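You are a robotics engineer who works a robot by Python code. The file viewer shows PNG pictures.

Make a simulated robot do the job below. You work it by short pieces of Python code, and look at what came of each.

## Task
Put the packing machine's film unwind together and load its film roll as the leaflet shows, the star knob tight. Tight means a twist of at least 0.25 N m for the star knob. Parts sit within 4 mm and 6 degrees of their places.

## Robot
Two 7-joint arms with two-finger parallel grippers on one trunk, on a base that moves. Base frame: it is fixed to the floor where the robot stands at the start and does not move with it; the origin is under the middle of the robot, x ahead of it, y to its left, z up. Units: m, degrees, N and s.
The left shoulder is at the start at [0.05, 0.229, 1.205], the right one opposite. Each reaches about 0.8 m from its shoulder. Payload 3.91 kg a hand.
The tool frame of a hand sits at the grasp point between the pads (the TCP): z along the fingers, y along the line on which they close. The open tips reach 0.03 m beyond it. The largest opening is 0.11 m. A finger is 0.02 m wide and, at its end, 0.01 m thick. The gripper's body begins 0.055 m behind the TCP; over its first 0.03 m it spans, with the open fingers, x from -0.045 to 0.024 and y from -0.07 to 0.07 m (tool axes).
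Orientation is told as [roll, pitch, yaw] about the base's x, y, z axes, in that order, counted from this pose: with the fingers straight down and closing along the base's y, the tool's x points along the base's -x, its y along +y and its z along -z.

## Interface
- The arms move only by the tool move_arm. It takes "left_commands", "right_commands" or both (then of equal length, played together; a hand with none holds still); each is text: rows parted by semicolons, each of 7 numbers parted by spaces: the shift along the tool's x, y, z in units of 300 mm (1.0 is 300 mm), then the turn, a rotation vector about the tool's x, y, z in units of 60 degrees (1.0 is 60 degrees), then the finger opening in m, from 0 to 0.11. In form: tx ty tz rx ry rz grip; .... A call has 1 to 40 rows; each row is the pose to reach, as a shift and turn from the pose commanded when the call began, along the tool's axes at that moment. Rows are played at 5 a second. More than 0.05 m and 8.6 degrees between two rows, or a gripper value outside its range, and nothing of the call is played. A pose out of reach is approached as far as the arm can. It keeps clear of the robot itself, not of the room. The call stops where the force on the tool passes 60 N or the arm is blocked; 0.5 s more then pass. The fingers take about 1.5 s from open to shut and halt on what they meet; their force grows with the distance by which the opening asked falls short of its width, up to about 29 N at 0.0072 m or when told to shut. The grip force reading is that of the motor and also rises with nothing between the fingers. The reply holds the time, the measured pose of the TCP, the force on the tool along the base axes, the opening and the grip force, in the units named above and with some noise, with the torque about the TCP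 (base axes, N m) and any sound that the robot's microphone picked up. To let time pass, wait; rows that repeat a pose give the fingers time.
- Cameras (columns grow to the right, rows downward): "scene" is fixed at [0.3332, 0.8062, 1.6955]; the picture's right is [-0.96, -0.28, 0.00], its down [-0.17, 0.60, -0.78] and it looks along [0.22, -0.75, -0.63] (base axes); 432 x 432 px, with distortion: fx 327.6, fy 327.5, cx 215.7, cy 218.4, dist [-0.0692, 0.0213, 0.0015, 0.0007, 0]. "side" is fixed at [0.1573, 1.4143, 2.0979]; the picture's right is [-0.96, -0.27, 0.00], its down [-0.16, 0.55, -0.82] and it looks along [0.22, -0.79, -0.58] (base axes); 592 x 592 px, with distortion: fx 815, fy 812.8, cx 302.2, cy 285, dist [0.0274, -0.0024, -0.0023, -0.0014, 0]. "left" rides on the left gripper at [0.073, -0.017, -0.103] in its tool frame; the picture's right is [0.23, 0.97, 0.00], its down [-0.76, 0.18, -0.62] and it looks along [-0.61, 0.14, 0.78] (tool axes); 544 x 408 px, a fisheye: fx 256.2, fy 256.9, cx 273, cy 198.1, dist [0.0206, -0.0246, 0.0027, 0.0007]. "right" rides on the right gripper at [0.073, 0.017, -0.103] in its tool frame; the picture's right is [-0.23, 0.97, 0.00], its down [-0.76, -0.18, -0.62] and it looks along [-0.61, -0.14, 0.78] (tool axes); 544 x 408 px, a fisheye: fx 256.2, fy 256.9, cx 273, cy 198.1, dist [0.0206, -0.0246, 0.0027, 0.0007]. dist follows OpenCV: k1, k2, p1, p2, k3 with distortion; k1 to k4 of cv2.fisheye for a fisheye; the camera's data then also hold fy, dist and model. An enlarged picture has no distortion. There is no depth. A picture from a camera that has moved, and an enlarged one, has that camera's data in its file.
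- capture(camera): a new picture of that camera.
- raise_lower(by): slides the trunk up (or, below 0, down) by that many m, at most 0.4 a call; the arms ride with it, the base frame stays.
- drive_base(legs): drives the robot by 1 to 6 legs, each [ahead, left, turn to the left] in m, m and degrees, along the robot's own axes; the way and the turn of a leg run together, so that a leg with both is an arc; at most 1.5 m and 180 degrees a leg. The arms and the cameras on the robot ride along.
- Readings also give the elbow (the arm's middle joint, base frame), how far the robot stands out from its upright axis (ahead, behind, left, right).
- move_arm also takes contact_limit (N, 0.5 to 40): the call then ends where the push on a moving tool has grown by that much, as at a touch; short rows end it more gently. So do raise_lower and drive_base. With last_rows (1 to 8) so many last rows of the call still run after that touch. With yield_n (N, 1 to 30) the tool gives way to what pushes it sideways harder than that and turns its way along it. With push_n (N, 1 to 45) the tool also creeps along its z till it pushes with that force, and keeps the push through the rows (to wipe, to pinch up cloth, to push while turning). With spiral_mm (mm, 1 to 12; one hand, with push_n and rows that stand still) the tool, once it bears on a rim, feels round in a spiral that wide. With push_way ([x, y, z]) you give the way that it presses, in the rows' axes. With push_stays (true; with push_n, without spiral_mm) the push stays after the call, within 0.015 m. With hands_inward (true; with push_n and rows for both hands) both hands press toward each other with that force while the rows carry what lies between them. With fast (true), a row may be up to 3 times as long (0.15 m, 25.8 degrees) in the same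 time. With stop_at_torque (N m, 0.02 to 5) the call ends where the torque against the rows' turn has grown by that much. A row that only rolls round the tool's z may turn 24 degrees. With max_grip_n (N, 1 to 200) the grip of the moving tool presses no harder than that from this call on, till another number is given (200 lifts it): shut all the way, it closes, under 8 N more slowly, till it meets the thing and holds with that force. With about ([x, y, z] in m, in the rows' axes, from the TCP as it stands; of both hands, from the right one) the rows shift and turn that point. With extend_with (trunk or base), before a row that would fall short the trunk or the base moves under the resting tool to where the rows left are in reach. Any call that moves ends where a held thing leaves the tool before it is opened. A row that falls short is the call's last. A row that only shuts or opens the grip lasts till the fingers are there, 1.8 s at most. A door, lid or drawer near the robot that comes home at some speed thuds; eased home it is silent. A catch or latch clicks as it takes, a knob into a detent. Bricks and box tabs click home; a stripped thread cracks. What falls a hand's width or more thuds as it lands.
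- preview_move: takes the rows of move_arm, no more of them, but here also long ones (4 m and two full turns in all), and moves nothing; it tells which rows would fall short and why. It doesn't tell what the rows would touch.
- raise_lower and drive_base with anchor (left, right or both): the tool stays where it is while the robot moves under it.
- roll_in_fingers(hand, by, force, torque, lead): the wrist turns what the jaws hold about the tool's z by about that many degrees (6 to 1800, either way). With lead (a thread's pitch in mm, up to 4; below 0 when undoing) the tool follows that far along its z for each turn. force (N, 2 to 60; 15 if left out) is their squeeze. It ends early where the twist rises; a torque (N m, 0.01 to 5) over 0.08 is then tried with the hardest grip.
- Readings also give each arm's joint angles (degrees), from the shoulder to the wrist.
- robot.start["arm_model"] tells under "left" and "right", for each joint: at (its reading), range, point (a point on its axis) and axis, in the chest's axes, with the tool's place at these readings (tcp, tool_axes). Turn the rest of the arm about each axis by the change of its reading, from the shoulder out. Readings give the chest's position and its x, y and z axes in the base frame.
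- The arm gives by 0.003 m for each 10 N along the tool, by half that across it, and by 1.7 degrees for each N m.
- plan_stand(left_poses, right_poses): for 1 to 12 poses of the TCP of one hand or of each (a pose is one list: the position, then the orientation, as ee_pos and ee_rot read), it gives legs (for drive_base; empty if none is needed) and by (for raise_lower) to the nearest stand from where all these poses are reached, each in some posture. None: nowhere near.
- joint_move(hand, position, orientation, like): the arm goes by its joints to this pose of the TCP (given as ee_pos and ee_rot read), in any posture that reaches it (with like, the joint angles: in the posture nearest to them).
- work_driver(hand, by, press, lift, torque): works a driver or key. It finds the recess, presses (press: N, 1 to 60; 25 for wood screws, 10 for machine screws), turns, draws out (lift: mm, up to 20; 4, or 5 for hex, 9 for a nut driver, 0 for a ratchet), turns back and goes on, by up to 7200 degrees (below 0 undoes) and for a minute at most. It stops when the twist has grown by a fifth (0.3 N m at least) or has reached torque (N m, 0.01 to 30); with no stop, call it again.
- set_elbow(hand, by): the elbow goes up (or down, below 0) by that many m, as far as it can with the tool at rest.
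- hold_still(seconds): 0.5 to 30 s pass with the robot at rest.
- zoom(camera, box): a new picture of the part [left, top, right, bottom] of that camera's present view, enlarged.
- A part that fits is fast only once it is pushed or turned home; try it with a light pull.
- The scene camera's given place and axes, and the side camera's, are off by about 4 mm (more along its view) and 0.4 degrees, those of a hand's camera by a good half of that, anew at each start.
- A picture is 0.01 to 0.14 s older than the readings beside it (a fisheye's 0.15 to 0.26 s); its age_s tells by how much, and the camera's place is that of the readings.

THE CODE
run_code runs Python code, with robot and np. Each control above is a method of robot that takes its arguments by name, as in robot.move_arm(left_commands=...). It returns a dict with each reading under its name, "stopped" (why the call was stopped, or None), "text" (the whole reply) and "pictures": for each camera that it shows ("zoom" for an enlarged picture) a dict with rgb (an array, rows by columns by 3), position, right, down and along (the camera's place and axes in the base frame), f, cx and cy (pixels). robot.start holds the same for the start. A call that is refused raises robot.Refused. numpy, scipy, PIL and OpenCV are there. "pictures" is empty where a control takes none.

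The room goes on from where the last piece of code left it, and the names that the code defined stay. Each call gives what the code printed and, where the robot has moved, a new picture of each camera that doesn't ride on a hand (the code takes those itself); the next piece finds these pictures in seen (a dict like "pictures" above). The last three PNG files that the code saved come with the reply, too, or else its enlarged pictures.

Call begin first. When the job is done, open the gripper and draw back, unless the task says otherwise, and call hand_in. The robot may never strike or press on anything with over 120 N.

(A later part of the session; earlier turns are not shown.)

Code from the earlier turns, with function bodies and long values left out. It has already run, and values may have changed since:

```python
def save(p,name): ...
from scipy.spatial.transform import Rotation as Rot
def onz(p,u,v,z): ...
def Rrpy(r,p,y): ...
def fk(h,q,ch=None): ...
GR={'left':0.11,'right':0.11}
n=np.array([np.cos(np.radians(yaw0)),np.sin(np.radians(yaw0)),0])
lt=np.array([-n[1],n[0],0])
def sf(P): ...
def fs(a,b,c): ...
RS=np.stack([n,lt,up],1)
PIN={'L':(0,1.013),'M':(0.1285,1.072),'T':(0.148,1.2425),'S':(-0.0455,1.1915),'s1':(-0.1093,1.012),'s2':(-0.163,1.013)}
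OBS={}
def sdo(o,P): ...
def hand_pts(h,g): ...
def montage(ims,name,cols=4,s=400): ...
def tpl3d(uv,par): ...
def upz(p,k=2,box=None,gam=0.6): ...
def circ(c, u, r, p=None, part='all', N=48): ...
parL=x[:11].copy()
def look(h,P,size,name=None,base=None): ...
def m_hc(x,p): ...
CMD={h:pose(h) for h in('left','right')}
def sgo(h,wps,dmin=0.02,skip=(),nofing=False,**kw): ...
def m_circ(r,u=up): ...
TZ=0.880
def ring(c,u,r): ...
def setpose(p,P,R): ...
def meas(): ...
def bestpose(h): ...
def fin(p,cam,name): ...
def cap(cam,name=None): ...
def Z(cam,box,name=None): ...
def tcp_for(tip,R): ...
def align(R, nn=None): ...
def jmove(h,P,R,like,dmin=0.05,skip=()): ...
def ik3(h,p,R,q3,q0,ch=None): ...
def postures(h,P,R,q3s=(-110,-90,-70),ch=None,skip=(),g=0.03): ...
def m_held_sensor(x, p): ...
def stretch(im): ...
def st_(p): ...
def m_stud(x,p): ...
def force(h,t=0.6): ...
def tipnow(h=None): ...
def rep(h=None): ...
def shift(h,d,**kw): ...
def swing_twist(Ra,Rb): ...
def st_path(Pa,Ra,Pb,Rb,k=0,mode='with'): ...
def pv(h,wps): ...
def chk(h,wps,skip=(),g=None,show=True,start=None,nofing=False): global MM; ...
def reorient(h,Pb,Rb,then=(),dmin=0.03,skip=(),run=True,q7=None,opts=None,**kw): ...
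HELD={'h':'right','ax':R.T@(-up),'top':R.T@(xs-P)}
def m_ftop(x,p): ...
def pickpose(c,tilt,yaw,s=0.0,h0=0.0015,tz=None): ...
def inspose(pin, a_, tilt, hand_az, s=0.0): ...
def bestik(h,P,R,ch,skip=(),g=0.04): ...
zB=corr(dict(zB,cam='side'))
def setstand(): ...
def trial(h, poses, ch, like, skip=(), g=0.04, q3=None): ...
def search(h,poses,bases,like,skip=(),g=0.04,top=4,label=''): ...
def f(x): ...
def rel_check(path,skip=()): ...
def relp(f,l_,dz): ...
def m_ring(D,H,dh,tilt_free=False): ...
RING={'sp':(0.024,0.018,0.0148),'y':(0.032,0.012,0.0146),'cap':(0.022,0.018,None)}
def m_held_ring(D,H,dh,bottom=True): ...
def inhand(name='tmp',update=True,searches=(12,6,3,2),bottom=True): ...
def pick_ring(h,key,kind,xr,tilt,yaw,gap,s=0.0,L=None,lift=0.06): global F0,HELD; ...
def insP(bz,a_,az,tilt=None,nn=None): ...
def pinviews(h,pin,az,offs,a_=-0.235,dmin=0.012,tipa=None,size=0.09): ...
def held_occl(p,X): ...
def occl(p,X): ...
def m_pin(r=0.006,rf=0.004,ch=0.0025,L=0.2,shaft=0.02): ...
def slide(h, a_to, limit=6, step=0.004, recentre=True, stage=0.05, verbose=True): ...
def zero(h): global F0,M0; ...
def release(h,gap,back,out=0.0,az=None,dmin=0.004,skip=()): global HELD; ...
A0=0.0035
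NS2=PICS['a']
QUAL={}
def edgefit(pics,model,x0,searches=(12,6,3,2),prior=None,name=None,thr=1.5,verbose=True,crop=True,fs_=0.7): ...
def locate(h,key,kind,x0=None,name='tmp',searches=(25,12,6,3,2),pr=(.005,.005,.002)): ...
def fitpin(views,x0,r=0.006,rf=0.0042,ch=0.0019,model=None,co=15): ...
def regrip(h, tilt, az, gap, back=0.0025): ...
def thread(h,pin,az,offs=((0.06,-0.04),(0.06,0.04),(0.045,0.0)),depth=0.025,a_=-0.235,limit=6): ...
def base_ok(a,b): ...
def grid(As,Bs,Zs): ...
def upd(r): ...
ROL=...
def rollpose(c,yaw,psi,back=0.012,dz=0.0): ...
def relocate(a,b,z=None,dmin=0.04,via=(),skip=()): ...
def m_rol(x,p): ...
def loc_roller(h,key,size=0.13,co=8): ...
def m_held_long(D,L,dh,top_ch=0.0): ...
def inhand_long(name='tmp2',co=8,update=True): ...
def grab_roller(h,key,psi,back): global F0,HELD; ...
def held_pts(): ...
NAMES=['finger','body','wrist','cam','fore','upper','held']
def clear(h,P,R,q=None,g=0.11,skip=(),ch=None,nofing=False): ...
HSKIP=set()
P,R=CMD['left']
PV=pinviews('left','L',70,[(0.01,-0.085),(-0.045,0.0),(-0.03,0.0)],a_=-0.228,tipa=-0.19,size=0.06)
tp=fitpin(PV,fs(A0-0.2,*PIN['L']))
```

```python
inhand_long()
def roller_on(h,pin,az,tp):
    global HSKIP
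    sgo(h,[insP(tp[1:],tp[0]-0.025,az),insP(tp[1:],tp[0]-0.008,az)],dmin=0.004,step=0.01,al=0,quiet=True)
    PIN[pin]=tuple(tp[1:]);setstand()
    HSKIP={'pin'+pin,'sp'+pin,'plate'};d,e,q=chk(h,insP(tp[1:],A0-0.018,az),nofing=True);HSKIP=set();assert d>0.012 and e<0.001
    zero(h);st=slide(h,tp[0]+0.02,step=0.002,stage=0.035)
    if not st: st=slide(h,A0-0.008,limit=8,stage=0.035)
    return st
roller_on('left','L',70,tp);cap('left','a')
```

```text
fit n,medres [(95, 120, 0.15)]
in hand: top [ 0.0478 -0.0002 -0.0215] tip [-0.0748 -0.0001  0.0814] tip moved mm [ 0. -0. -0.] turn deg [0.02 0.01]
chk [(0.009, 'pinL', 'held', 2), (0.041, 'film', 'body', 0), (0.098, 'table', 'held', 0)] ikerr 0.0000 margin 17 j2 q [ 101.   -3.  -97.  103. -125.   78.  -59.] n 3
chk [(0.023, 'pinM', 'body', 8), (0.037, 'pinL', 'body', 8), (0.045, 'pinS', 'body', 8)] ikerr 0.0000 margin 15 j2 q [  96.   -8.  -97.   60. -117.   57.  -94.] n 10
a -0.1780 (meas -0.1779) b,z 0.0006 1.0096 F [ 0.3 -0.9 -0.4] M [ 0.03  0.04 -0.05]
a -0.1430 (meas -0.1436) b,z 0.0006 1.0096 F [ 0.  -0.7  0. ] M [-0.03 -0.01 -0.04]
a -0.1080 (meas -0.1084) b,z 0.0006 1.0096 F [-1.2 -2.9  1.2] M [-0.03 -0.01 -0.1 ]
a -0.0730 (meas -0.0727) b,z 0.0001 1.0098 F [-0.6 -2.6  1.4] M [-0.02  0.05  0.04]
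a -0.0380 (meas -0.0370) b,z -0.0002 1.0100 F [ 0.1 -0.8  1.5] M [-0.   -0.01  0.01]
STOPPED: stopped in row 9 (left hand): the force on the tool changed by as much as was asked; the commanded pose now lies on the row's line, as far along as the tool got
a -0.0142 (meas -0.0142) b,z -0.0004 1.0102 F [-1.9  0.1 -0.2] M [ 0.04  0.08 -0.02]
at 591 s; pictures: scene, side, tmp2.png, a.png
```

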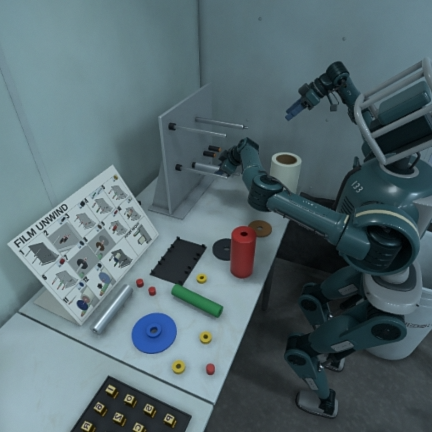

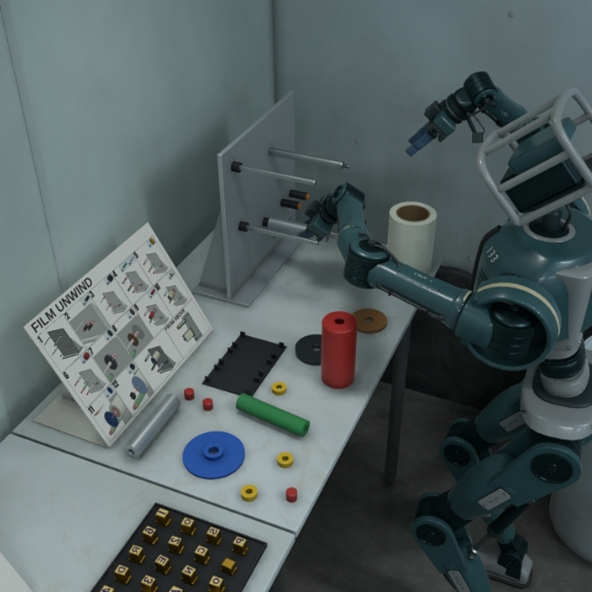

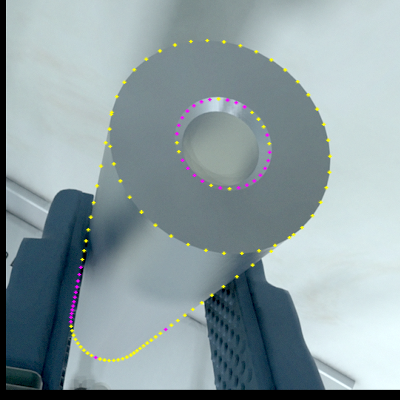

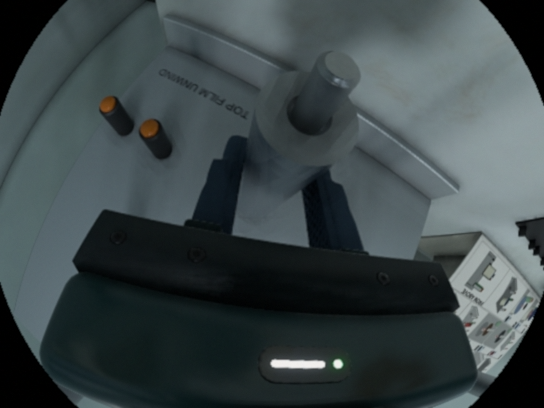

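```python
def addroller(pin): OBS['rol'+pin]=('cyl',fs(A0-0.178,*PIN[pin]),fs(A0-0.018,*PIN[pin]),0.018)
addroller('L');release('left',0.056,0.15)
zs=look('side',fs(-0.09,*PIN['L']),0.2,'s')
P,R=CMD['left'];sgo('left',(fs(-0.31,0.14,1.15),R))
relocate(-0.86,0.30,1.15)
P,R=rollpose(*ROL['green'],40,0.012);GR['left']=0.056
sgo('left',[(P+[0,0,0.25]-0.1*n-0.03*lt,R),(P+[0,0,0.15]-0.04*n,R),(P+[0,0,0.06]-0.03*n,R)],dmin=0.02)
x=loc_roller('left','green',co=12);cap('left','a')
```

```text
chk [(0.009, 'rolL', 'finger', 0), (0.021, 'pinL', 'finger', 0), (0.025, 'pinM', 'body', 0)] ikerr 0.0000 margin 16 j2 q [ 101.   -3.  -98.   96. -124.   73.  -65.] n 8
left pos [0.4769, -0.2635, 1.0249] rot [-25.4, -37.1, 8.5] F [0.2, 0.6, 0.2] M [0.0, -0.01, 0.03] gap 0.0554 gf 0.1 q [101.3, -2.5, -98.0, 95.7, -124.0, 72.3, -65.2] elb [0.4133, 0.0955, 1.2071] chz 1.1498
chk [(0.057, 'pinL', 'finger', 0), (0.069, 'film', 'body', 0), (0.072, 'pinM', 'finger', 4)] ikerr 0.0000 margin 23 j2 q [ 114.   23.  -86.  118. -107.   80.  -73.] n 10
left pos [0.459, -0.1258, 1.149] rot [-25.3, -37.0, 8.4] F [-0.3, 0.5, 0.1] M [0.02, 0.01, -0.01] gap 0.0554 gf 0.1 q [113.7, 23.4, -85.6, 117.9, -106.8, 79.8, -73.8] elb [0.3952, 0.2354, 1.2655] chz 1.1498
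drive check (0.091, 'mand', 'finger', 'left')
base [-0.8624  0.3002  1.1503] -7.33
chk [(0.035, 'green', 'finger', 23), (0.063, 'table', 'finger', 23), (0.072, 'y1', 'finger', 23)] ikerr 0.0000 margin 22 j4 q [  93.   57. -100.  112. -125.   58. -121.] n 24
left pos [0.4999, 0.2651, 0.9712] rot [0.4, -40.1, -15.2] F [-0.3, -0.5, 0.7] M [0.02, 0.0, -0.04] gap 0.0554 gf 0.1 q [91.3, 57.3, -98.6, 111.8, -125.9, 58.0, -121.3] elb [0.2238, 0.5507, 1.1556] chz 1.1536
fit n,medres [(118, 120, 0.17)]
green [-0.2638  0.5287  0.8965] yaw -14.51
at 604 s; pictures: scene, side, s.png, tmp.png, a.png
```

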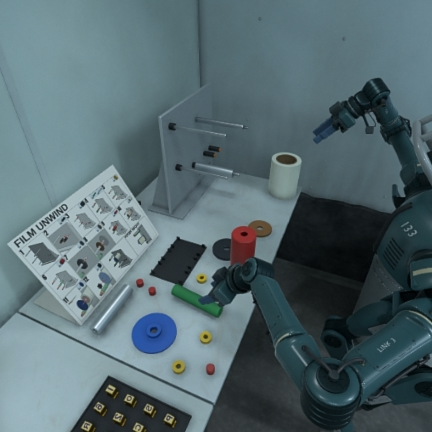

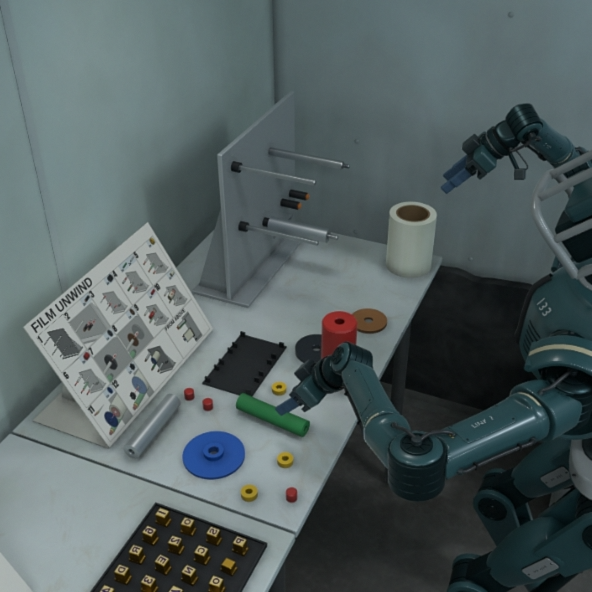

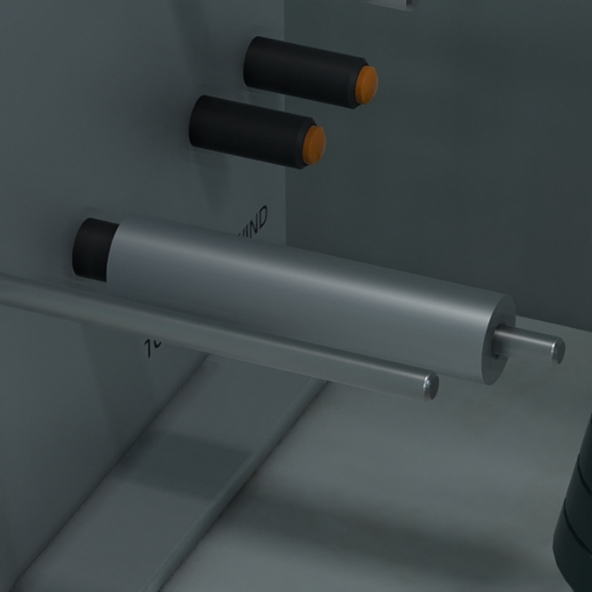

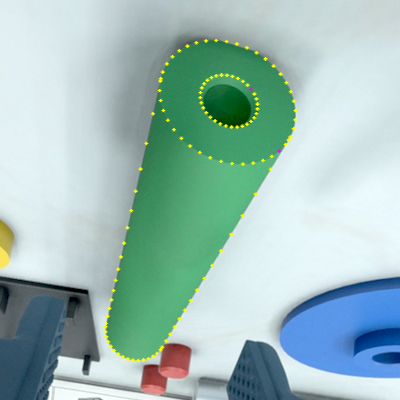

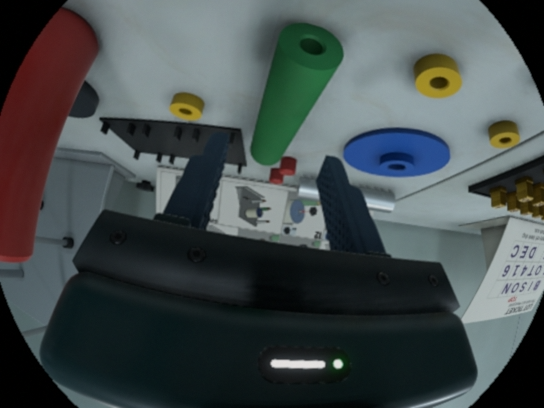

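```python
def pick_roller(h,key,psi,back):
    P,R=rollpose(*ROL[key],psi,back)
    u=R[:,2]*[1,1,0];u/=np.linalg.norm(u)
    sgo(h,[(P+[0,0,0.04]-0.015*u,R),(P+[0,0,0.008],R)],dmin=0.006,skip=(key,'table'),step=0.01,al=0,quiet=True)
    x=loc_roller(h,key);assert QUAL['frac']>0.7
    grab_roller(h,key,psi,back)
pick_roller('left','green',40,0.012)
P,R=CMD['left'];sgo('left',[(P+[0,0,0.20],R)],dmin=0.015)
HSKIP={'pinM','spM','plate'}
for az in(50,65):
    search('left',[insP(PIN['M'],-0.24,az),insP(PIN['M'],-0.0145,az)],grid((-0.76,-0.81),(0.16,0.22),(1.11,1.17)),[105,20,-92,110,-120,70,-60],(),g=0.05,top=3,label=str(az))
HSKIP=set()
```

```text
chk [(0.043, 'y0', 'finger', 3), (0.052, 'blue', 'finger', 3), (0.055, 'y1', 'body', 3)] ikerr 0.0000 margin 28 j3 q [  85.   52. -100.  102. -131.   51. -120.] n 4
fit n,medres [(116, 120, 0.33)]
green [-0.2636  0.5285  0.8958] yaw -14.55
F [0.1 0.7 0.4]
left pos [0.53, 0.2615, 0.9109] rot [0.3, -40.1, -14.7] F [0.5, 0.4, 0.6] M [0.07, 0.21, -0.04] gap 0.0348 gf 28.4 q [84.2, 51.9, -100.1, 101.9, -131.9, 51.0, -119.9] elb [0.2439, 0.5311, 1.1304] chz 1.1536
weight [ 0.06 -0.33 -2.63] [ 0.0025  0.0375 -0.0225]
fit n,medres [(108, 132, 0.2)]
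in hand: top [ 0.0526 -0.0001 -0.0255] tip [-0.0697 -0.0001  0.0777] tip moved mm [-0.2 -0.1 -0.1] turn deg [0.02 0.16]
chk [(0.029, 'rack', 'held', 0), (0.038, 'table', 'held', 0), (0.058, 'cap2', 'held', 0)] ikerr 0.0000 margin 30 j3 q [ 106.   51.  -89.  100. -105.   72. -136.] n 10
left pos [0.53, 0.2598, 1.1288] rot [0.1, -39.9, -14.9] F [0.4, 0.3, -1.7] M [0.03, 0.06, -0.01] gap 0.0348 gf 28.8 q [105.6, 51.4, -88.7, 100.4, -105.3, 72.2, -135.3] elb [0.2387, 0.5269, 1.2119] chz 1.1569
50 (-0.81, 0.22, 1.17) ((0.019, 'pinM', 'finger'), 'm 26 j2 q6 40', array([  96.,   19.,  -92.,  114., -135.,   62.,  -56.]), array([  92.,    3.,  -88.,   53., -106.,   40., -108.]))
50 (-0.81, 0.22, 1.11) ((0.019, 'pinM', 'finger'), 'm 25 j2 q6 44', array([ 108.,   19.,  -92.,  112., -123.,   60.,  -58.]), array([  98.,    2.,  -88.,   50.,  -99.,   44., -111.]))
50 (-0.76, 0.22, 1.11) ((0.019, 'pinM', 'finger'), 'm 23 j4 q6 44', array([ 111.,   19.,  -92.,  121., -124.,   65.,  -49.]), array([ 102.,    9.,  -93.,   69., -105.,   44.,  -94.]))
65 (-0.76, 0.22, 1.17) ((0.008, 'pinT', 'wrist'), 'm 27 j2 q6 55', array([ 103.,   11.,  -92.,  117., -125.,   78.,  -59.]), array([  97.,    4.,  -92.,   65., -114.,   55., -100.]))
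65 (-0.76, 0.22, 1.11) ((0.008, 'pinT', 'wrist'), 'm 26 j2 q6 57', array([ 115.,   12.,  -92.,  114., -112.,   73.,  -61.]), array([ 104.,    3.,  -93.,   62., -104.,   57., -104.]))
65 (-0.81, 0.22, 1.17) ((0.008, 'pinT', 'wrist'), 'm 19 j2 q6 52', array([ 101.,   12.,  -92.,  108., -125.,   73.,  -67.]), array([  94.,   -4.,  -88.,   45., -109.,   52., -116.]))
at 616 s; pictures: scene, side, tmp.png, tmp2.png
```

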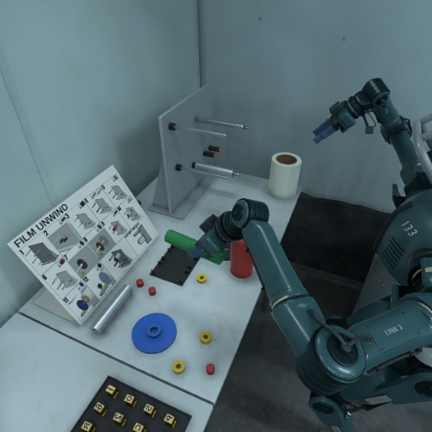

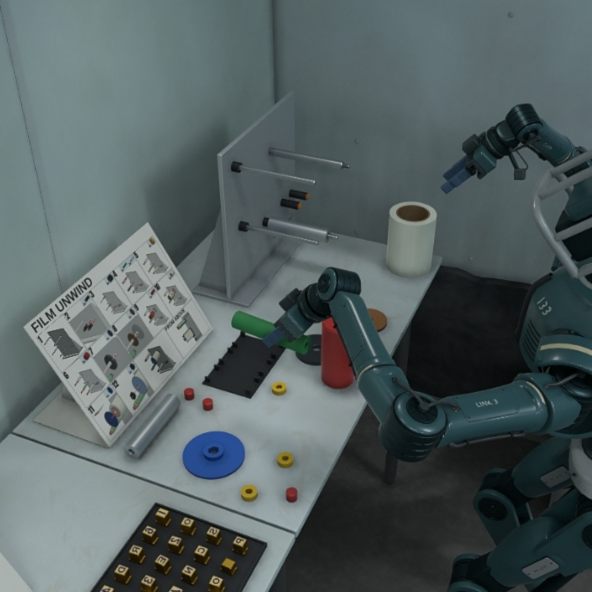

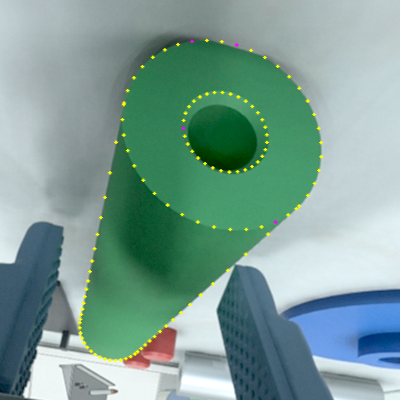

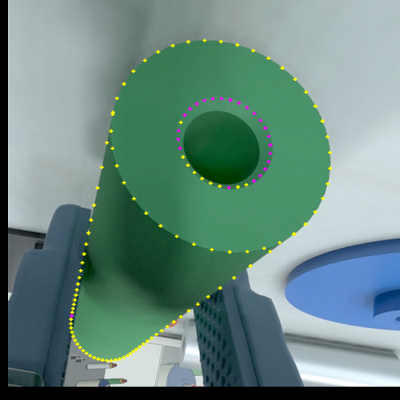

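```python
sgo('left',[insP((0.45,1.15),-0.30,70),insP((0.30,1.15),-0.32,50)],dmin=0.03)
relocate(-0.79,0.22,1.14,dmin=0.03)
sgo('left',[insP((0.17,1.13),-0.24,50)],dmin=0.02)
PV=pinviews('left','M',50,[(0.01,0.085),(0.01,-0.085),(-0.022,0.0)],a_=-0.228,tipa=-0.19,size=0.06)
montage([stretch(z['rgb']) for z in PV],'m',3,400)
tp=fitpin(PV,fs(A0-0.2,*PIN['M']));assert np.hypot(*(tp[1:]-PIN['M']))<0.004
inhand_long()
roller_on('left','M',50,tp)
```

```text
chk [(0.095, 'mand', 'held', 10), (0.195, 'pinT', 'held', 15), (0.201, 'rack', 'held', 0)] ikerr 0.0000 margin 18 j4 q [ 104.   37.  -80.  125. -115.   67.  -68.] n 16
left pos [0.3666, 0.0588, 1.1605] rot [-47.5, -29.6, 21.1] F [-0.2, 0.0, -3.0] M [0.01, 0.07, -0.02] gap 0.0348 gf 29.2 q [106.6, 37.0, -81.7, 124.9, -113.7, 65.6, -67.1] elb [0.2776, 0.4635, 1.2275] chz 1.1528
drive check (0.095, 'mand', 'finger', 'left')
base [-0.7881  0.2201  1.1396] -7.22
chk [(0.065, 'pinM', 'held', 2), (0.098, 'pinT', 'held', 2), (0.101, 'mand', 'body', 0)] ikerr 0.0000 margin 21 j4 q [ 106.   27.  -83.  119. -118.   67.  -63.] n 3
left pos [0.4285, -0.0819, 1.1424] rot [-47.7, -29.5, 21.3] F [-0.3, 0.4, -1.9] M [0.01, 0.03, -0.03] gap 0.0348 gf 28.8 q [105.8, 26.5, -82.9, 119.1, -118.2, 67.3, -62.5] elb [0.3616, 0.3225, 1.2192] chz 1.141
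chk [(0.053, 'pinM', 'held', 2), (0.094, 'pinT', 'held', 1), (0.103, 'pinS', 'held', 5)] ikerr 0.0000 margin 27 j4 q [ 106.    8.  -85.  102. -121.   67.  -60.] n 6
chk [(0.015, 'mand', 'body', 8), (0.029, 'pinM', 'held', 3), (0.116, 'pinT', 'held', 0)] ikerr 0.0000 margin 20 j4 q [  94.   33.  -93.  124. -137.   59.  -59.] n 9
chk [(0.029, 'pinM', 'held', 4), (0.032, 'mand', 'body', 0), (0.102, 'pinL', 'held', 4)] ikerr 0.0000 margin 22 j4 q [  98.   16.  -91.  113. -133.   65.  -55.] n 5
  view [-0.1965  0.1283  1.07  ] frac 0.00 res 9.00
  view [-0.1978  0.127   1.0699] frac 1.00 res 0.37
  view [-0.1981  0.1291  1.0672] frac 0.97 res 0.40
tip [-0.2001  0.1287  1.0683] spread mm [[-0.9, 1.7], [0.4, -0.8]]
fit n,medres [(113, 132, 0.21)]
in hand: top [ 0.0525 -0.0001 -0.0254] tip [-0.0698  0.      0.0777] tip moved mm [-0.1  0.1  0. ] turn deg [ 0.04 -0.01]
chk [(0.012, 'pinM', 'held', 2), (0.094, 'mand', 'body', 2), (0.109, 'rolL', 'held', 0)] ikerr 0.0000 margin 30 j4 q [ 100.   19.  -90.  111. -129.   62.  -60.] n 3
chk [(0.037, 'pinM', 'body', 8), (0.037, 'pinT', 'body', 8), (0.049, 'guss2', 'held', 9)] ikerr 0.0000 margin 29 j2 q [  95.    6.  -88.   61. -107.   43. -102.] n 10
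STOPPED: stopped in row 9 (left hand): the force on the tool changed by as much as was asked; the commanded pose now lies on the row's line, as far along as the tool got
a -0.1967 (meas -0.1967) b,z 0.1287 1.0683 F [0.5 0.4 0.6] M [-0.01 -0.06  0.05]
at 636 s; pictures: scene, side, m.png, tmp.png, tmp2.png
```

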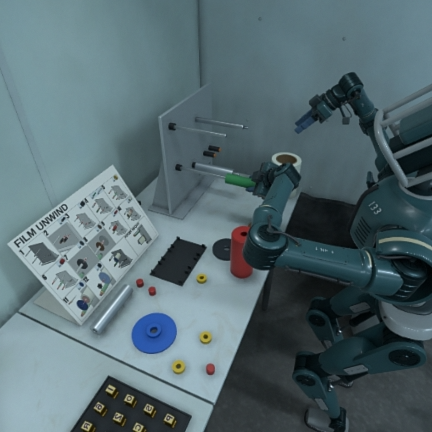

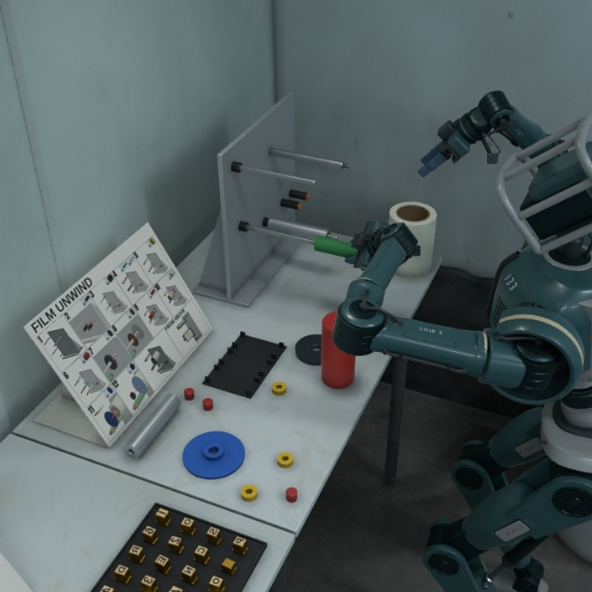

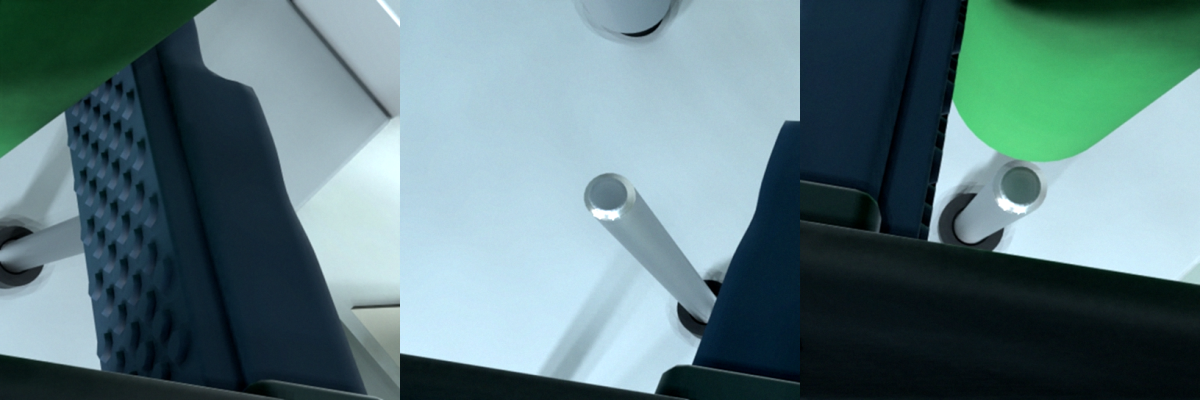

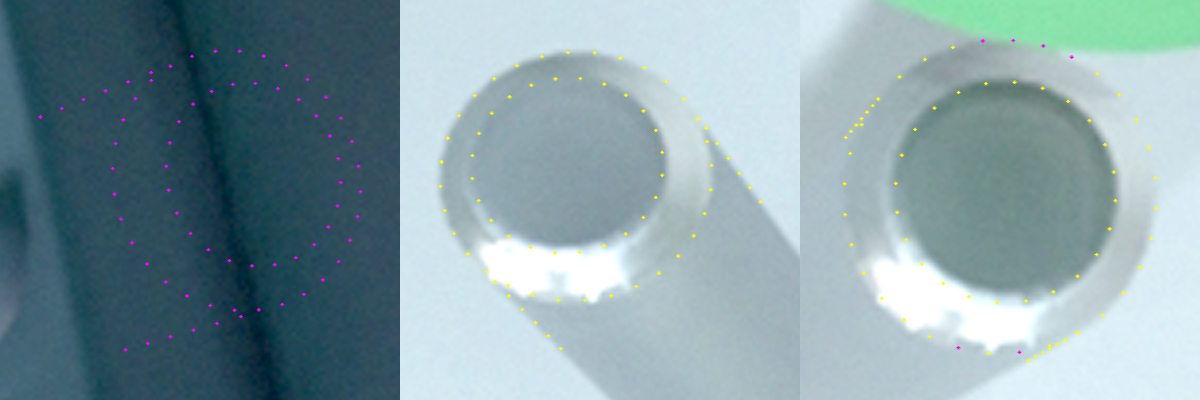

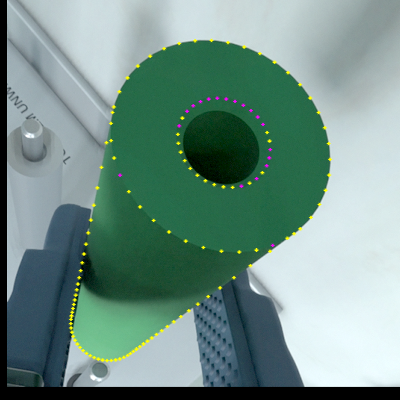

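```python
zs=look('side',fs(-0.198,*PIN['M']),0.06);save(upz(zs,2,(150,150,450,450))['rgb'],'s.png')
cap('left','a');zh=look('left',fs(-0.198,*PIN['M']),0.05,'b')
shift('left',0.002*n,step=0.001);rep()
```

```text
tip meas [-0.1955  0.1284  1.0681] cmd [-0.1947  0.1287  1.0683] F(n,l,z) [-0.7 -0.4  0.5] M [ 0.01 -0.06 -0.06] gap 0.0348
at 637 s; pictures: scene, side, s.png, a.png, b.png
```

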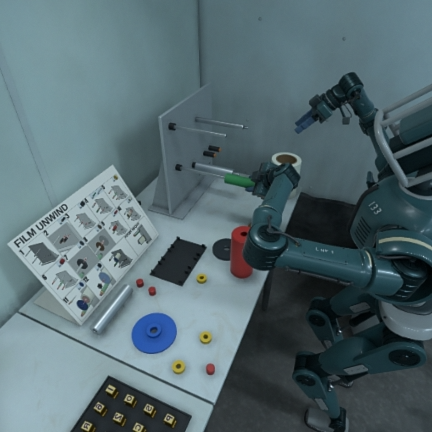

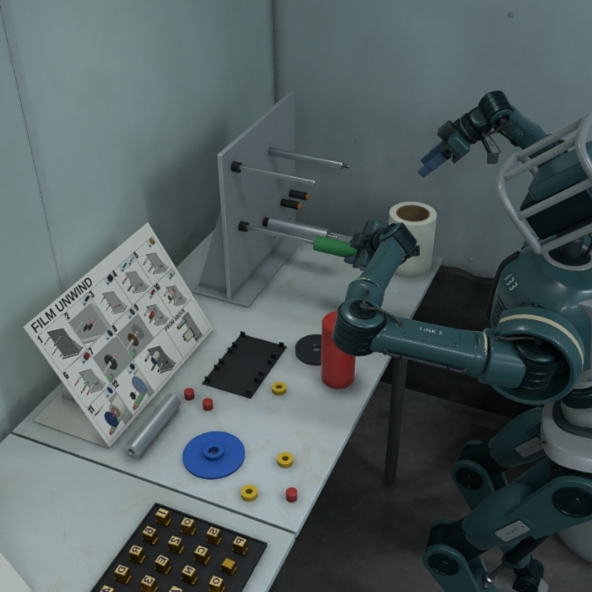

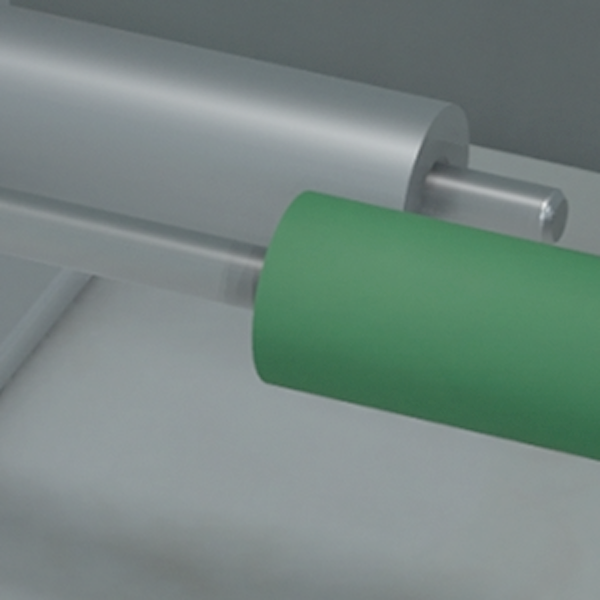

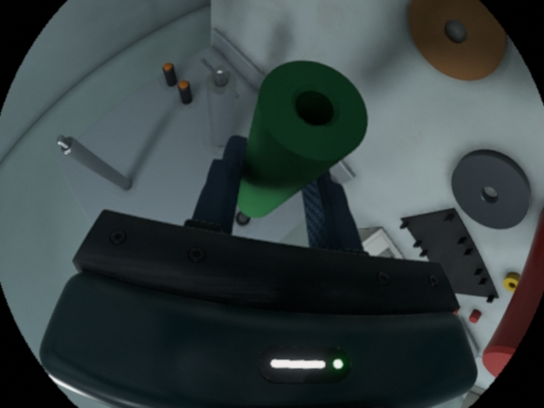

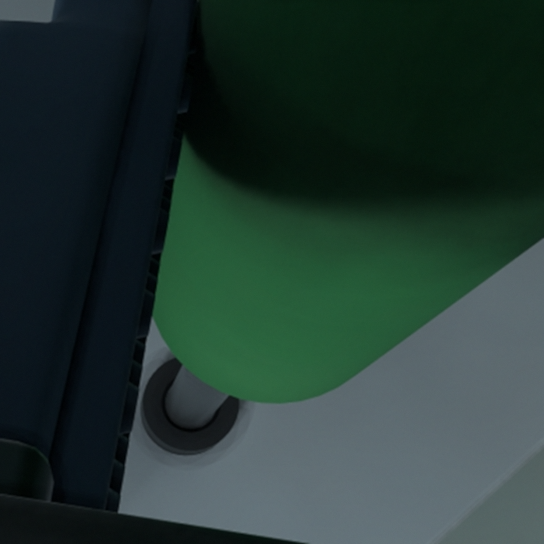

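```python
st=slide('left',-0.175,step=0.002,stage=0.01)
if not st: st=slide('left',A0-0.008,limit=8,stage=0.035)
cap('left','a')
```

```text
a -0.1847 (meas -0.1859) b,z 0.1287 1.0683 F [-0.3  0.  -0.1] M [ 0.02 -0.    0.  ]
a -0.1750 (meas -0.1757) b,z 0.1287 1.0683 F [-0.7 -0.2  1.3] M [-0.02 -0.11 -0.03]
a -0.1400 (meas -0.1408) b,z 0.1286 1.0684 F [-0.4 -0.6  1.6] M [ 0.01 -0.1  -0.02]
a -0.1050 (meas -0.1062) b,z 0.1286 1.0687 F [-0.4  0.2  0.7] M [ 0.01 -0.01  0.02]
a -0.0700 (meas -0.0703) b,z 0.1286 1.0687 F [0.5 0.3 0. ] M [ 0.03  0.02 -0.01]
a -0.0350 (meas -0.0364) b,z 0.1286 1.0687 F [ 0.7 -0.8 -0.1] M [-0.01  0.02 -0.04]
STOPPED: stopped in row 8 (left hand): the force on the tool changed by as much as was asked; the commanded pose now lies on the row's line, as far along as the tool got
a -0.0129 (meas -0.0129) b,z 0.1286 1.0687 F [-0.1  0.7  1.6] M [-0.01 -0.1   0.01]
at 656 s; pictures: scene, side, a.png
```

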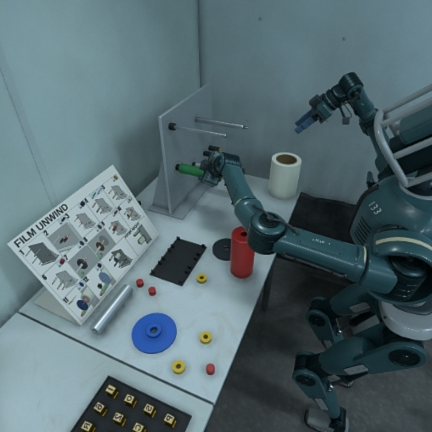

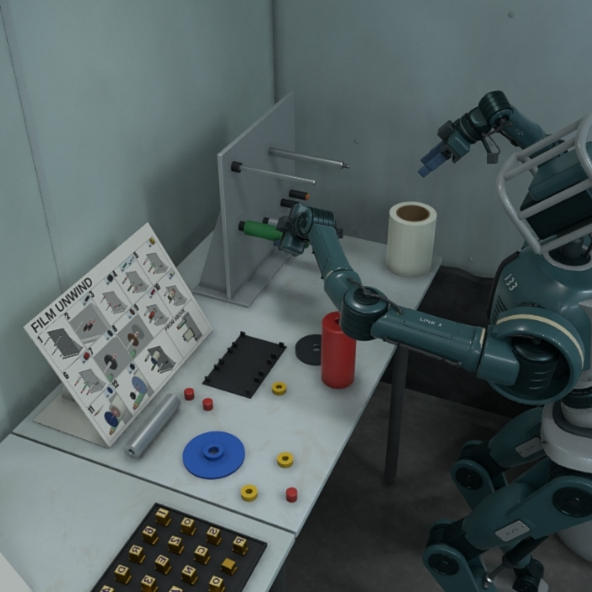

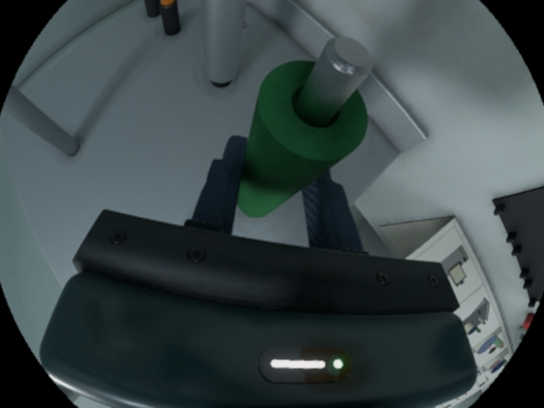

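```python
addroller('M');release('left',0.056,0.16)
P,R=CMD['left'];sgo('left',(fs(-0.31,0.22,1.17),R))
print(sf(onz(NS2,44,28,TZ)),sf(tpl3d(np.array([[0,565.],[800,565],[0,0],[800,0]]),parL)))
e1=onz(zB,24,394,TZ+0.017);e2=onz(zB,116,287,TZ+0.017)
x=edgefit([zB],m_hc,[*(e1+e2)/2,np.arctan2(*(e1-e2)[1::-1]),0.16,0.018],searches=(5,3,2),prior=[.004,.004,.0001,.03,.0001,.0001],name='tmp');print(sf(x[:3]),np.degrees(x[3]))
ROL['silver1']=(np.array([x[0],x[1],TZ+0.0165]),np.degrees(x[3]))
u=np.array([np.cos(x[3]),np.sin(x[3]),0]);OBS['silver1']=('cyl',x[:3]-0.08*u,x[:3]+0.08*u,0.018)
for psi in(40,33):
    P,R=rollpose(*ROL['silver1'],psi)
    search('left',[(P+[0,0,0.08]-0.03*n,R),(P,R)],grid((-0.64,-0.68),(0.2,0.27,0.34),(1.13,1.2)),[85,30,-95,60,-114,90,-55],('silver1','table'),g=0.05,top=3,label='s1 %d'%psi)
```

```text
chk [(0.01, 'rolM', 'finger', 0), (0.022, 'pinM', 'finger', 0), (0.036, 'pinT', 'body', 0)] ikerr 0.0000 margin 31 j2 q [  98.   19.  -89.  104. -127.   58.  -67.] n 9
left pos [0.492, -0.1315, 1.082] rot [-47.6, -29.5, 21.1] F [0.4, 1.0, -0.3] M [0.02, 0.04, 0.0] gap 0.0554 gf 0.0 q [98.4, 18.3, -89.1, 103.7, -126.6, 58.4, -66.4] elb [0.3736, 0.2787, 1.1822] chz 1.1387
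chk [(0.063, 'pinM', 'finger', 0), (0.083, 'rolM', 'finger', 0), (0.093, 'mand', 'body', 1)] ikerr 0.0000 margin 30 j4 q [ 107.   33.  -82.  114. -110.   63.  -75.] n 7
left pos [0.4677, -0.0449, 1.1736] rot [-47.6, -29.5, 21.0] F [0.7, -1.3, 0.9] M [-0.04, -0.02, 0.01] gap 0.0554 gf 0.1 q [107.4, 33.3, -80.8, 114.1, -109.6, 64.0, -74.9] elb [0.346, 0.3562, 1.2224] chz 1.1387
[0.0018 0.5097 0.88  ] [[-0.0002  0.7287  0.8844]
 [-0.0076  0.3127  0.885 ]
 [ 0.1514  0.7277  1.1461]
 [ 0.1427  0.308   1.1448]]
fit n,medres [(84, 88, 0.11)]
[-0.0521  0.6515  0.897 ] 82.4190480795308
s1 40 (-0.68, 0.2, 1.2) ((0.002, 'leaf', 'body'), 'm 18 j6 q6 83', array([  86.,   36.,  -95.,   56., -126.,   97.,  -69.]), array([  77.,   22.,  -96.,   30., -127.,   83.,  -74.]))
s1 40 (-0.64, 0.2, 1.2) ((0.002, 'leaf', 'body'), 'm 14 j6 q6 90', array([  86.,   44.,  -95.,   72., -126.,  101.,  -63.]), array([  78.,   34.,  -96.,   54., -128.,   90.,  -64.]))
s1 40 (-0.68, 0.2, 1.13) ((0.002, 'leaf', 'body'), 'm 13 j6 q6 91', array([  93.,   36.,  -95.,   58., -124.,  102.,  -73.]), array([  85.,   27.,  -96.,   40., -125.,   91.,  -75.]))
s1 33 (-0.68, 0.2, 1.2) ((0.006, 'leaf', 'body'), 'm 21 j6 q6 81', array([  87.,   37.,  -95.,   56., -119.,   94.,  -71.]), array([  79.,   24.,  -95.,   30., -120.,   81.,  -78.]))
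s1 33 (-0.64, 0.2, 1.2) ((0.006, 'leaf', 'body'), 'm 18 j6 q6 87', array([  87.,   46.,  -95.,   71., -119.,   97.,  -65.]), array([  79.,   37.,  -96.,   54., -121.,   87.,  -67.]))
s1 33 (-0.68, 0.27, 1.2) ((0.006, 'leaf', 'body'), 'm 16 j6 q6 87', array([  87.,   32.,  -95.,   59., -118.,   99.,  -63.]), array([  79.,   20.,  -96.,   36., -120.,   87.,  -69.]))
at 661 s; pictures: scene, side, tmp.png
```

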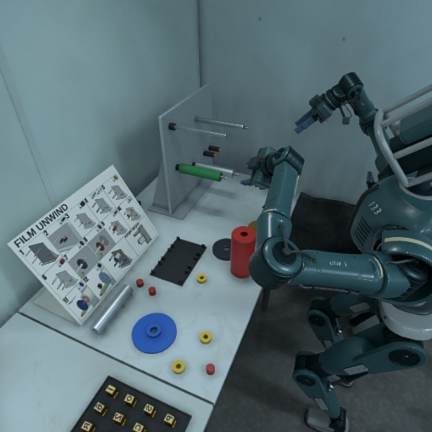

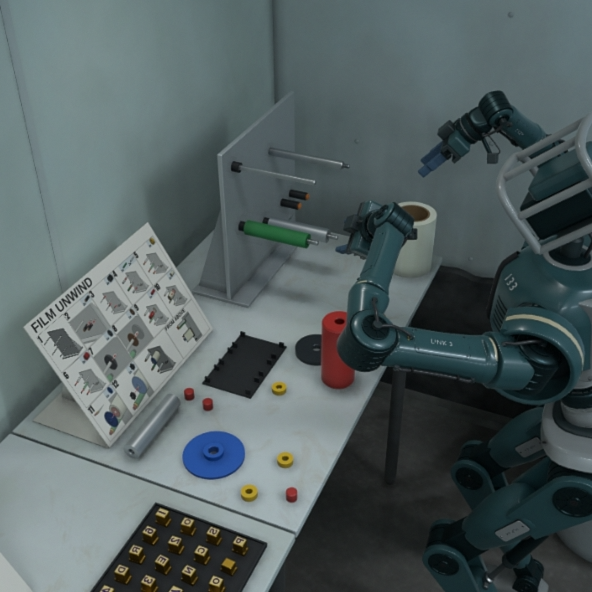

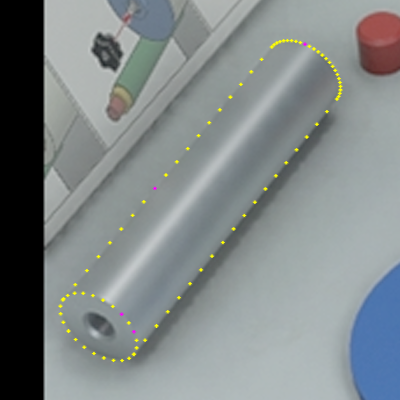

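```python
ld=np.array([0.150,0,0.2605]);ld/=np.linalg.norm(ld)
OBS['leaf']=('box',fs(0.0735,0.519,1.014),np.array([0.152,0.211,0.003]),RS@np.stack([ld,[0,1,0],np.cross(ld,[0,1,0])],1))
LEAN=[0.0]
def rollpose(c,yaw,psi,back=0.012,dz=0.0):
    u=np.array([np.cos(np.radians(yaw)),np.sin(np.radians(yaw)),0]);L_=Rot.from_rotvec(u*np.radians(LEAN[0])).as_matrix();R=L_@Rrpy(0,-psi,yaw)
    zg=0.03-(0.016-0.032*abs(np.sin(np.radians(LEAN[0])))-0.01*np.sin(np.radians(psi)))/np.cos(np.radians(psi))
    return np.array(c)-back*u-zg*R[:,2]+[0,0,dz],R
LEAN[0]=-6
P,R=rollpose(*ROL['silver1'],35);print('wrist',sf(P-0.19*R[:,2]))
search('left',[(P+[0,0,0.08]-0.03*n,R),(P,R)],grid((-0.66,),(0.22,0.27),(1.2,)),[85,30,-95,60,-114,90,-55],('silver1','table'),g=0.05,top=3)
relocate(-0.665,0.24,1.2,dmin=0.03) if rel_check([(-0.788,0.22,1.2),(-0.665,0.24,1.2)])[0]>0.03 else print(rel_check([(-0.788,0.22,1.2),(-0.665,0.24,1.2)]))
```

```text
wrist [-0.0707  0.5183  1.0688]
 (-0.66, 0.22, 1.2) ((0.013, 'leaf', 'finger'), 'm 19 j6 q6 85', array([  87.,   43.,  -95.,   72., -123.,   96.,  -59.]), array([  79.,   34.,  -97.,   55., -125.,   85.,  -60.]))
 (-0.66, 0.27, 1.2) ((0.013, 'leaf', 'finger'), 'm 16 j6 q6 88', array([  87.,   38.,  -95.,   74., -122.,   99.,  -53.]), array([  80.,   30.,  -97.,   57., -124.,   88.,  -56.]))
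drive check (0.036, 'pinT', 'finger', 'left')
base [-0.6668  0.241   1.1979] -7.22
at 664 s; pictures: scene, side
```

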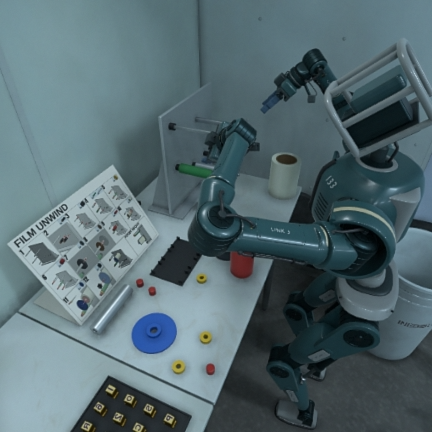

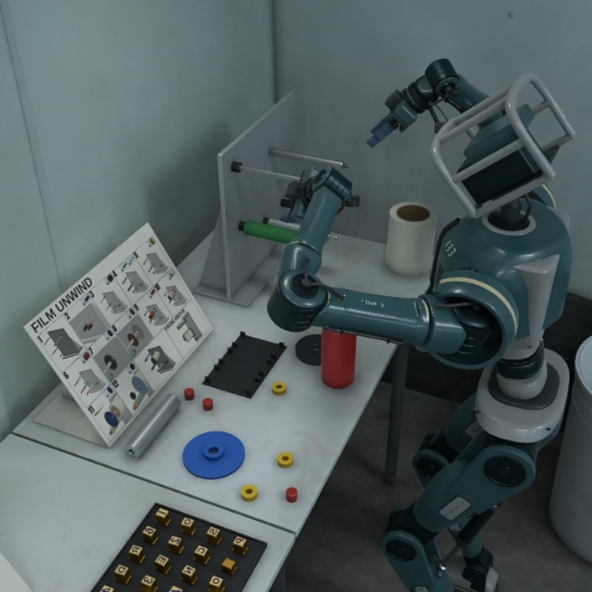

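```python
P0,R0_=CMD['left'];sgo('left',(fs(-0.19,0.42,1.2),R0_),dmin=0.02)
P,R=rollpose(*ROL['silver1'],35);GR['left']=0.05
reorient('left',P+[0,0,0.17]-0.08*n,R,then=[(P+[0,0,0.06]-0.01*n-0.02*lt,R)],q7=-60,dmin=0.02)
x=loc_roller('left','silver1',co=12);cap('left','a')
```

```text
chk [(0.059, 'pinT', 'finger', 0), (0.159, 'spT', 'finger', 0), (0.163, 'rolM', 'finger', 0)] ikerr 0.0000 margin 21 j4 q [ 102.   67.  -81.  123.  -95.   54. -103.] n 10
left pos [0.6107, 0.1371, 1.2011] rot [-47.7, -29.5, 21.2] F [-0.1, 0.1, 0.2] M [0.01, -0.01, 0.04] gap 0.0554 gf 0.1 q [100.3, 67.0, -78.7, 123.2, -95.8, 54.6, -102.2] elb [0.3629, 0.5007, 1.2314] chz 1.2028
0 with ok 0.036 0.0 [66. 56. 26. 21. 46.  9. 74.] [  88.   33. -102.   63. -118.   92.  -56.]
left pos [0.7596, 0.3097, 0.9763] rot [-7.0, -34.6, 86.6] F [0.2, -0.5, 0.3] M [0.04, 0.0, 0.0] gap 0.0496 gf 0.2 q [88.0, 33.7, -100.7, 63.2, -118.8, 92.4, -56.5] elb [0.48, 0.3633, 1.188] chz 1.2028
fit n,medres [(119, 120, 0.38)]
silver1 [-0.0498  0.6503  0.8951] yaw 82.58
at 670 s; pictures: scene, side, tmp.png, a.png
```

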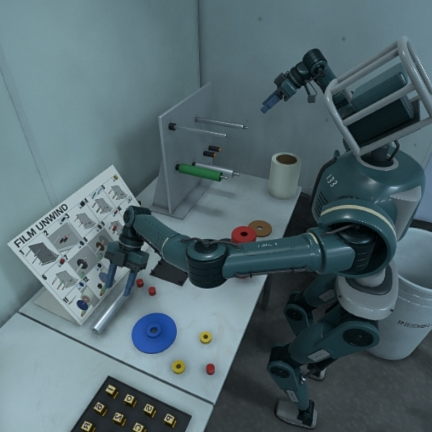

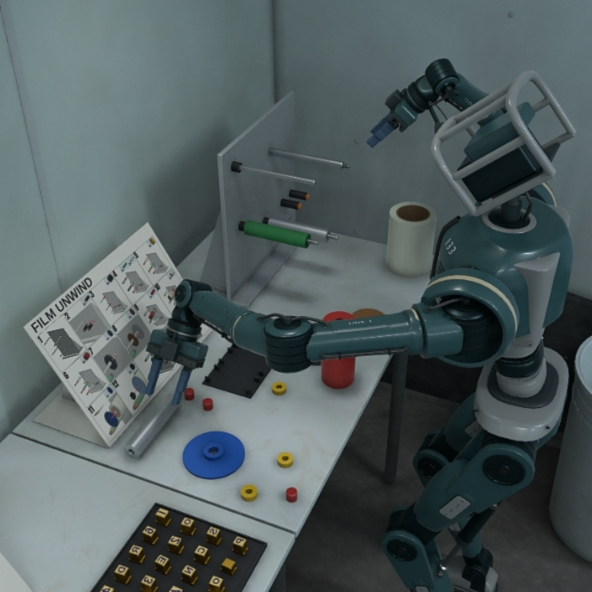

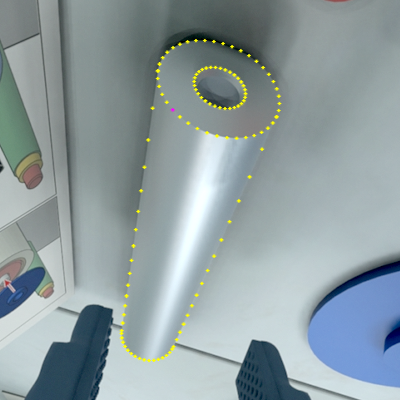

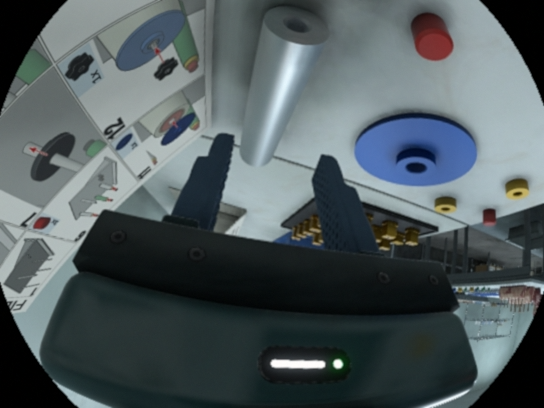

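```python
pick_roller('left','silver1',35,0.012);LEAN[0]=0
P,R=CMD['left'];sgo('left',[(P+[0,0,0.06]-0.02*n,R),(P+[0,0,0.2]-0.10*n,R)],dmin=0.012)
HSKIP={'pinT','spT','plate'}
for az in(45,25):
    search('left',[insP(PIN['T'],-0.24,az),insP(PIN['T'],-0.0145,az)],grid((-0.77,-0.82),(0.17,0.22),(1.14,1.2)),[115,35,-85,110,-90,60,-80],(),g=0.05,top=3,label=str(az))
HSKIP=set()
```

```text
chk [(0.015, 'leaf', 'finger', 3), (0.05, 'cap2', 'body', 3), (0.054, 'blue', 'finger', 3)] ikerr 0.0000 margin 25 j6 q [  82.   30. -102.   53. -120.   84.  -59.] n 4
fit n,medres [(119, 120, 0.3)]
silver1 [-0.0508  0.6519  0.8964] yaw 82.74
F [-0.2  0.2  0.1]
left pos [0.7748, 0.3265, 0.9157] rot [-7.1, -34.6, 86.5] F [-0.2, 0.4, -0.7] M [-0.05, 0.03, -0.03] gap 0.0352 gf 28.9 q [81.7, 30.2, -101.8, 52.3, -120.2, 83.8, -59.0] elb [0.4835, 0.3432, 1.1586] chz 1.2028
weight [-0.01  0.24 -2.09] [-0.0375  0.06   -0.0025]
fit n,medres [(127, 132, 0.15)]
in hand: top [ 0.0567 -0.0004 -0.0161] tip [-0.0745  0.0002  0.0754] tip moved mm [-0.   0.  -0.1] turn deg [ 0.21 -0.13]
chk [(0.031, 'cap1', 'held', 0), (0.033, 'table', 'held', 0), (0.044, 'leaf', 'body', 0)] ikerr 0.0000 margin 4 j6 q [ 108.   50. -100.   91. -111.  111.  -56.] n 13
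left pos [0.677, 0.3376, 1.1364] rot [-7.2, -34.8, 86.9] F [-0.8, -0.5, -1.8] M [-0.06, 0.03, -0.03] gap 0.0352 gf 28.8 q [112.6, 49.0, -106.4, 90.0, -107.0, 108.0, -54.5] elb [0.4235, 0.4386, 1.2809] chz 1.2033
45 (-0.77, 0.22, 1.14) ((0.019, 'pinT', 'finger'), 'm 30 j2 q6 55', array([125.,  26., -85., 108., -92.,  58., -70.]), array([ 111.,    7.,  -83.,   51.,  -81.,   56., -118.]))
45 (-0.77, 0.22, 1.2) ((0.019, 'pinT', 'finger'), 'm 28 j4 q6 51', array([ 117.,   27.,  -85.,  116., -104.,   58.,  -63.]), array([ 105.,   11.,  -83.,   60.,  -89.,   51., -112.]))
45 (-0.82, 0.22, 1.2) ((0.019, 'pinT', 'finger'), 'm 23 j2 q6 51', array([ 113.,   26.,  -85.,  106., -103.,   56.,  -73.]), array([ 103.,   -0.,  -77.,   35.,  -84.,   54., -130.]))
25 (-0.82, 0.22, 1.2) ((0.019, 'pinT', 'finger'), 'm 30 j4 q6 31', array([ 105.,   33.,  -85.,  114., -120.,   40.,  -54.]), array([  95.,    9.,  -74.,   49.,  -78.,   38., -125.]))
25 (-0.82, 0.22, 1.14) ((0.019, 'pinT', 'finger'), 'm 28 j2 q6 37', array([ 114.,   32.,  -85.,  109., -107.,   40.,  -60.]), array([ 101.,    5.,  -72.,   40.,  -75.,   44., -128.]))
25 (-0.77, 0.22, 1.14) ((0.019, 'pinT', 'finger'), 'm 26 j4 q6 36', array([ 118.,   34.,  -85.,  118., -111.,   43.,  -49.]), array([ 104.,   15.,  -79.,   63.,  -81.,   39., -109.]))
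at 683 s; pictures: scene, side, tmp.png, tmp2.png
```

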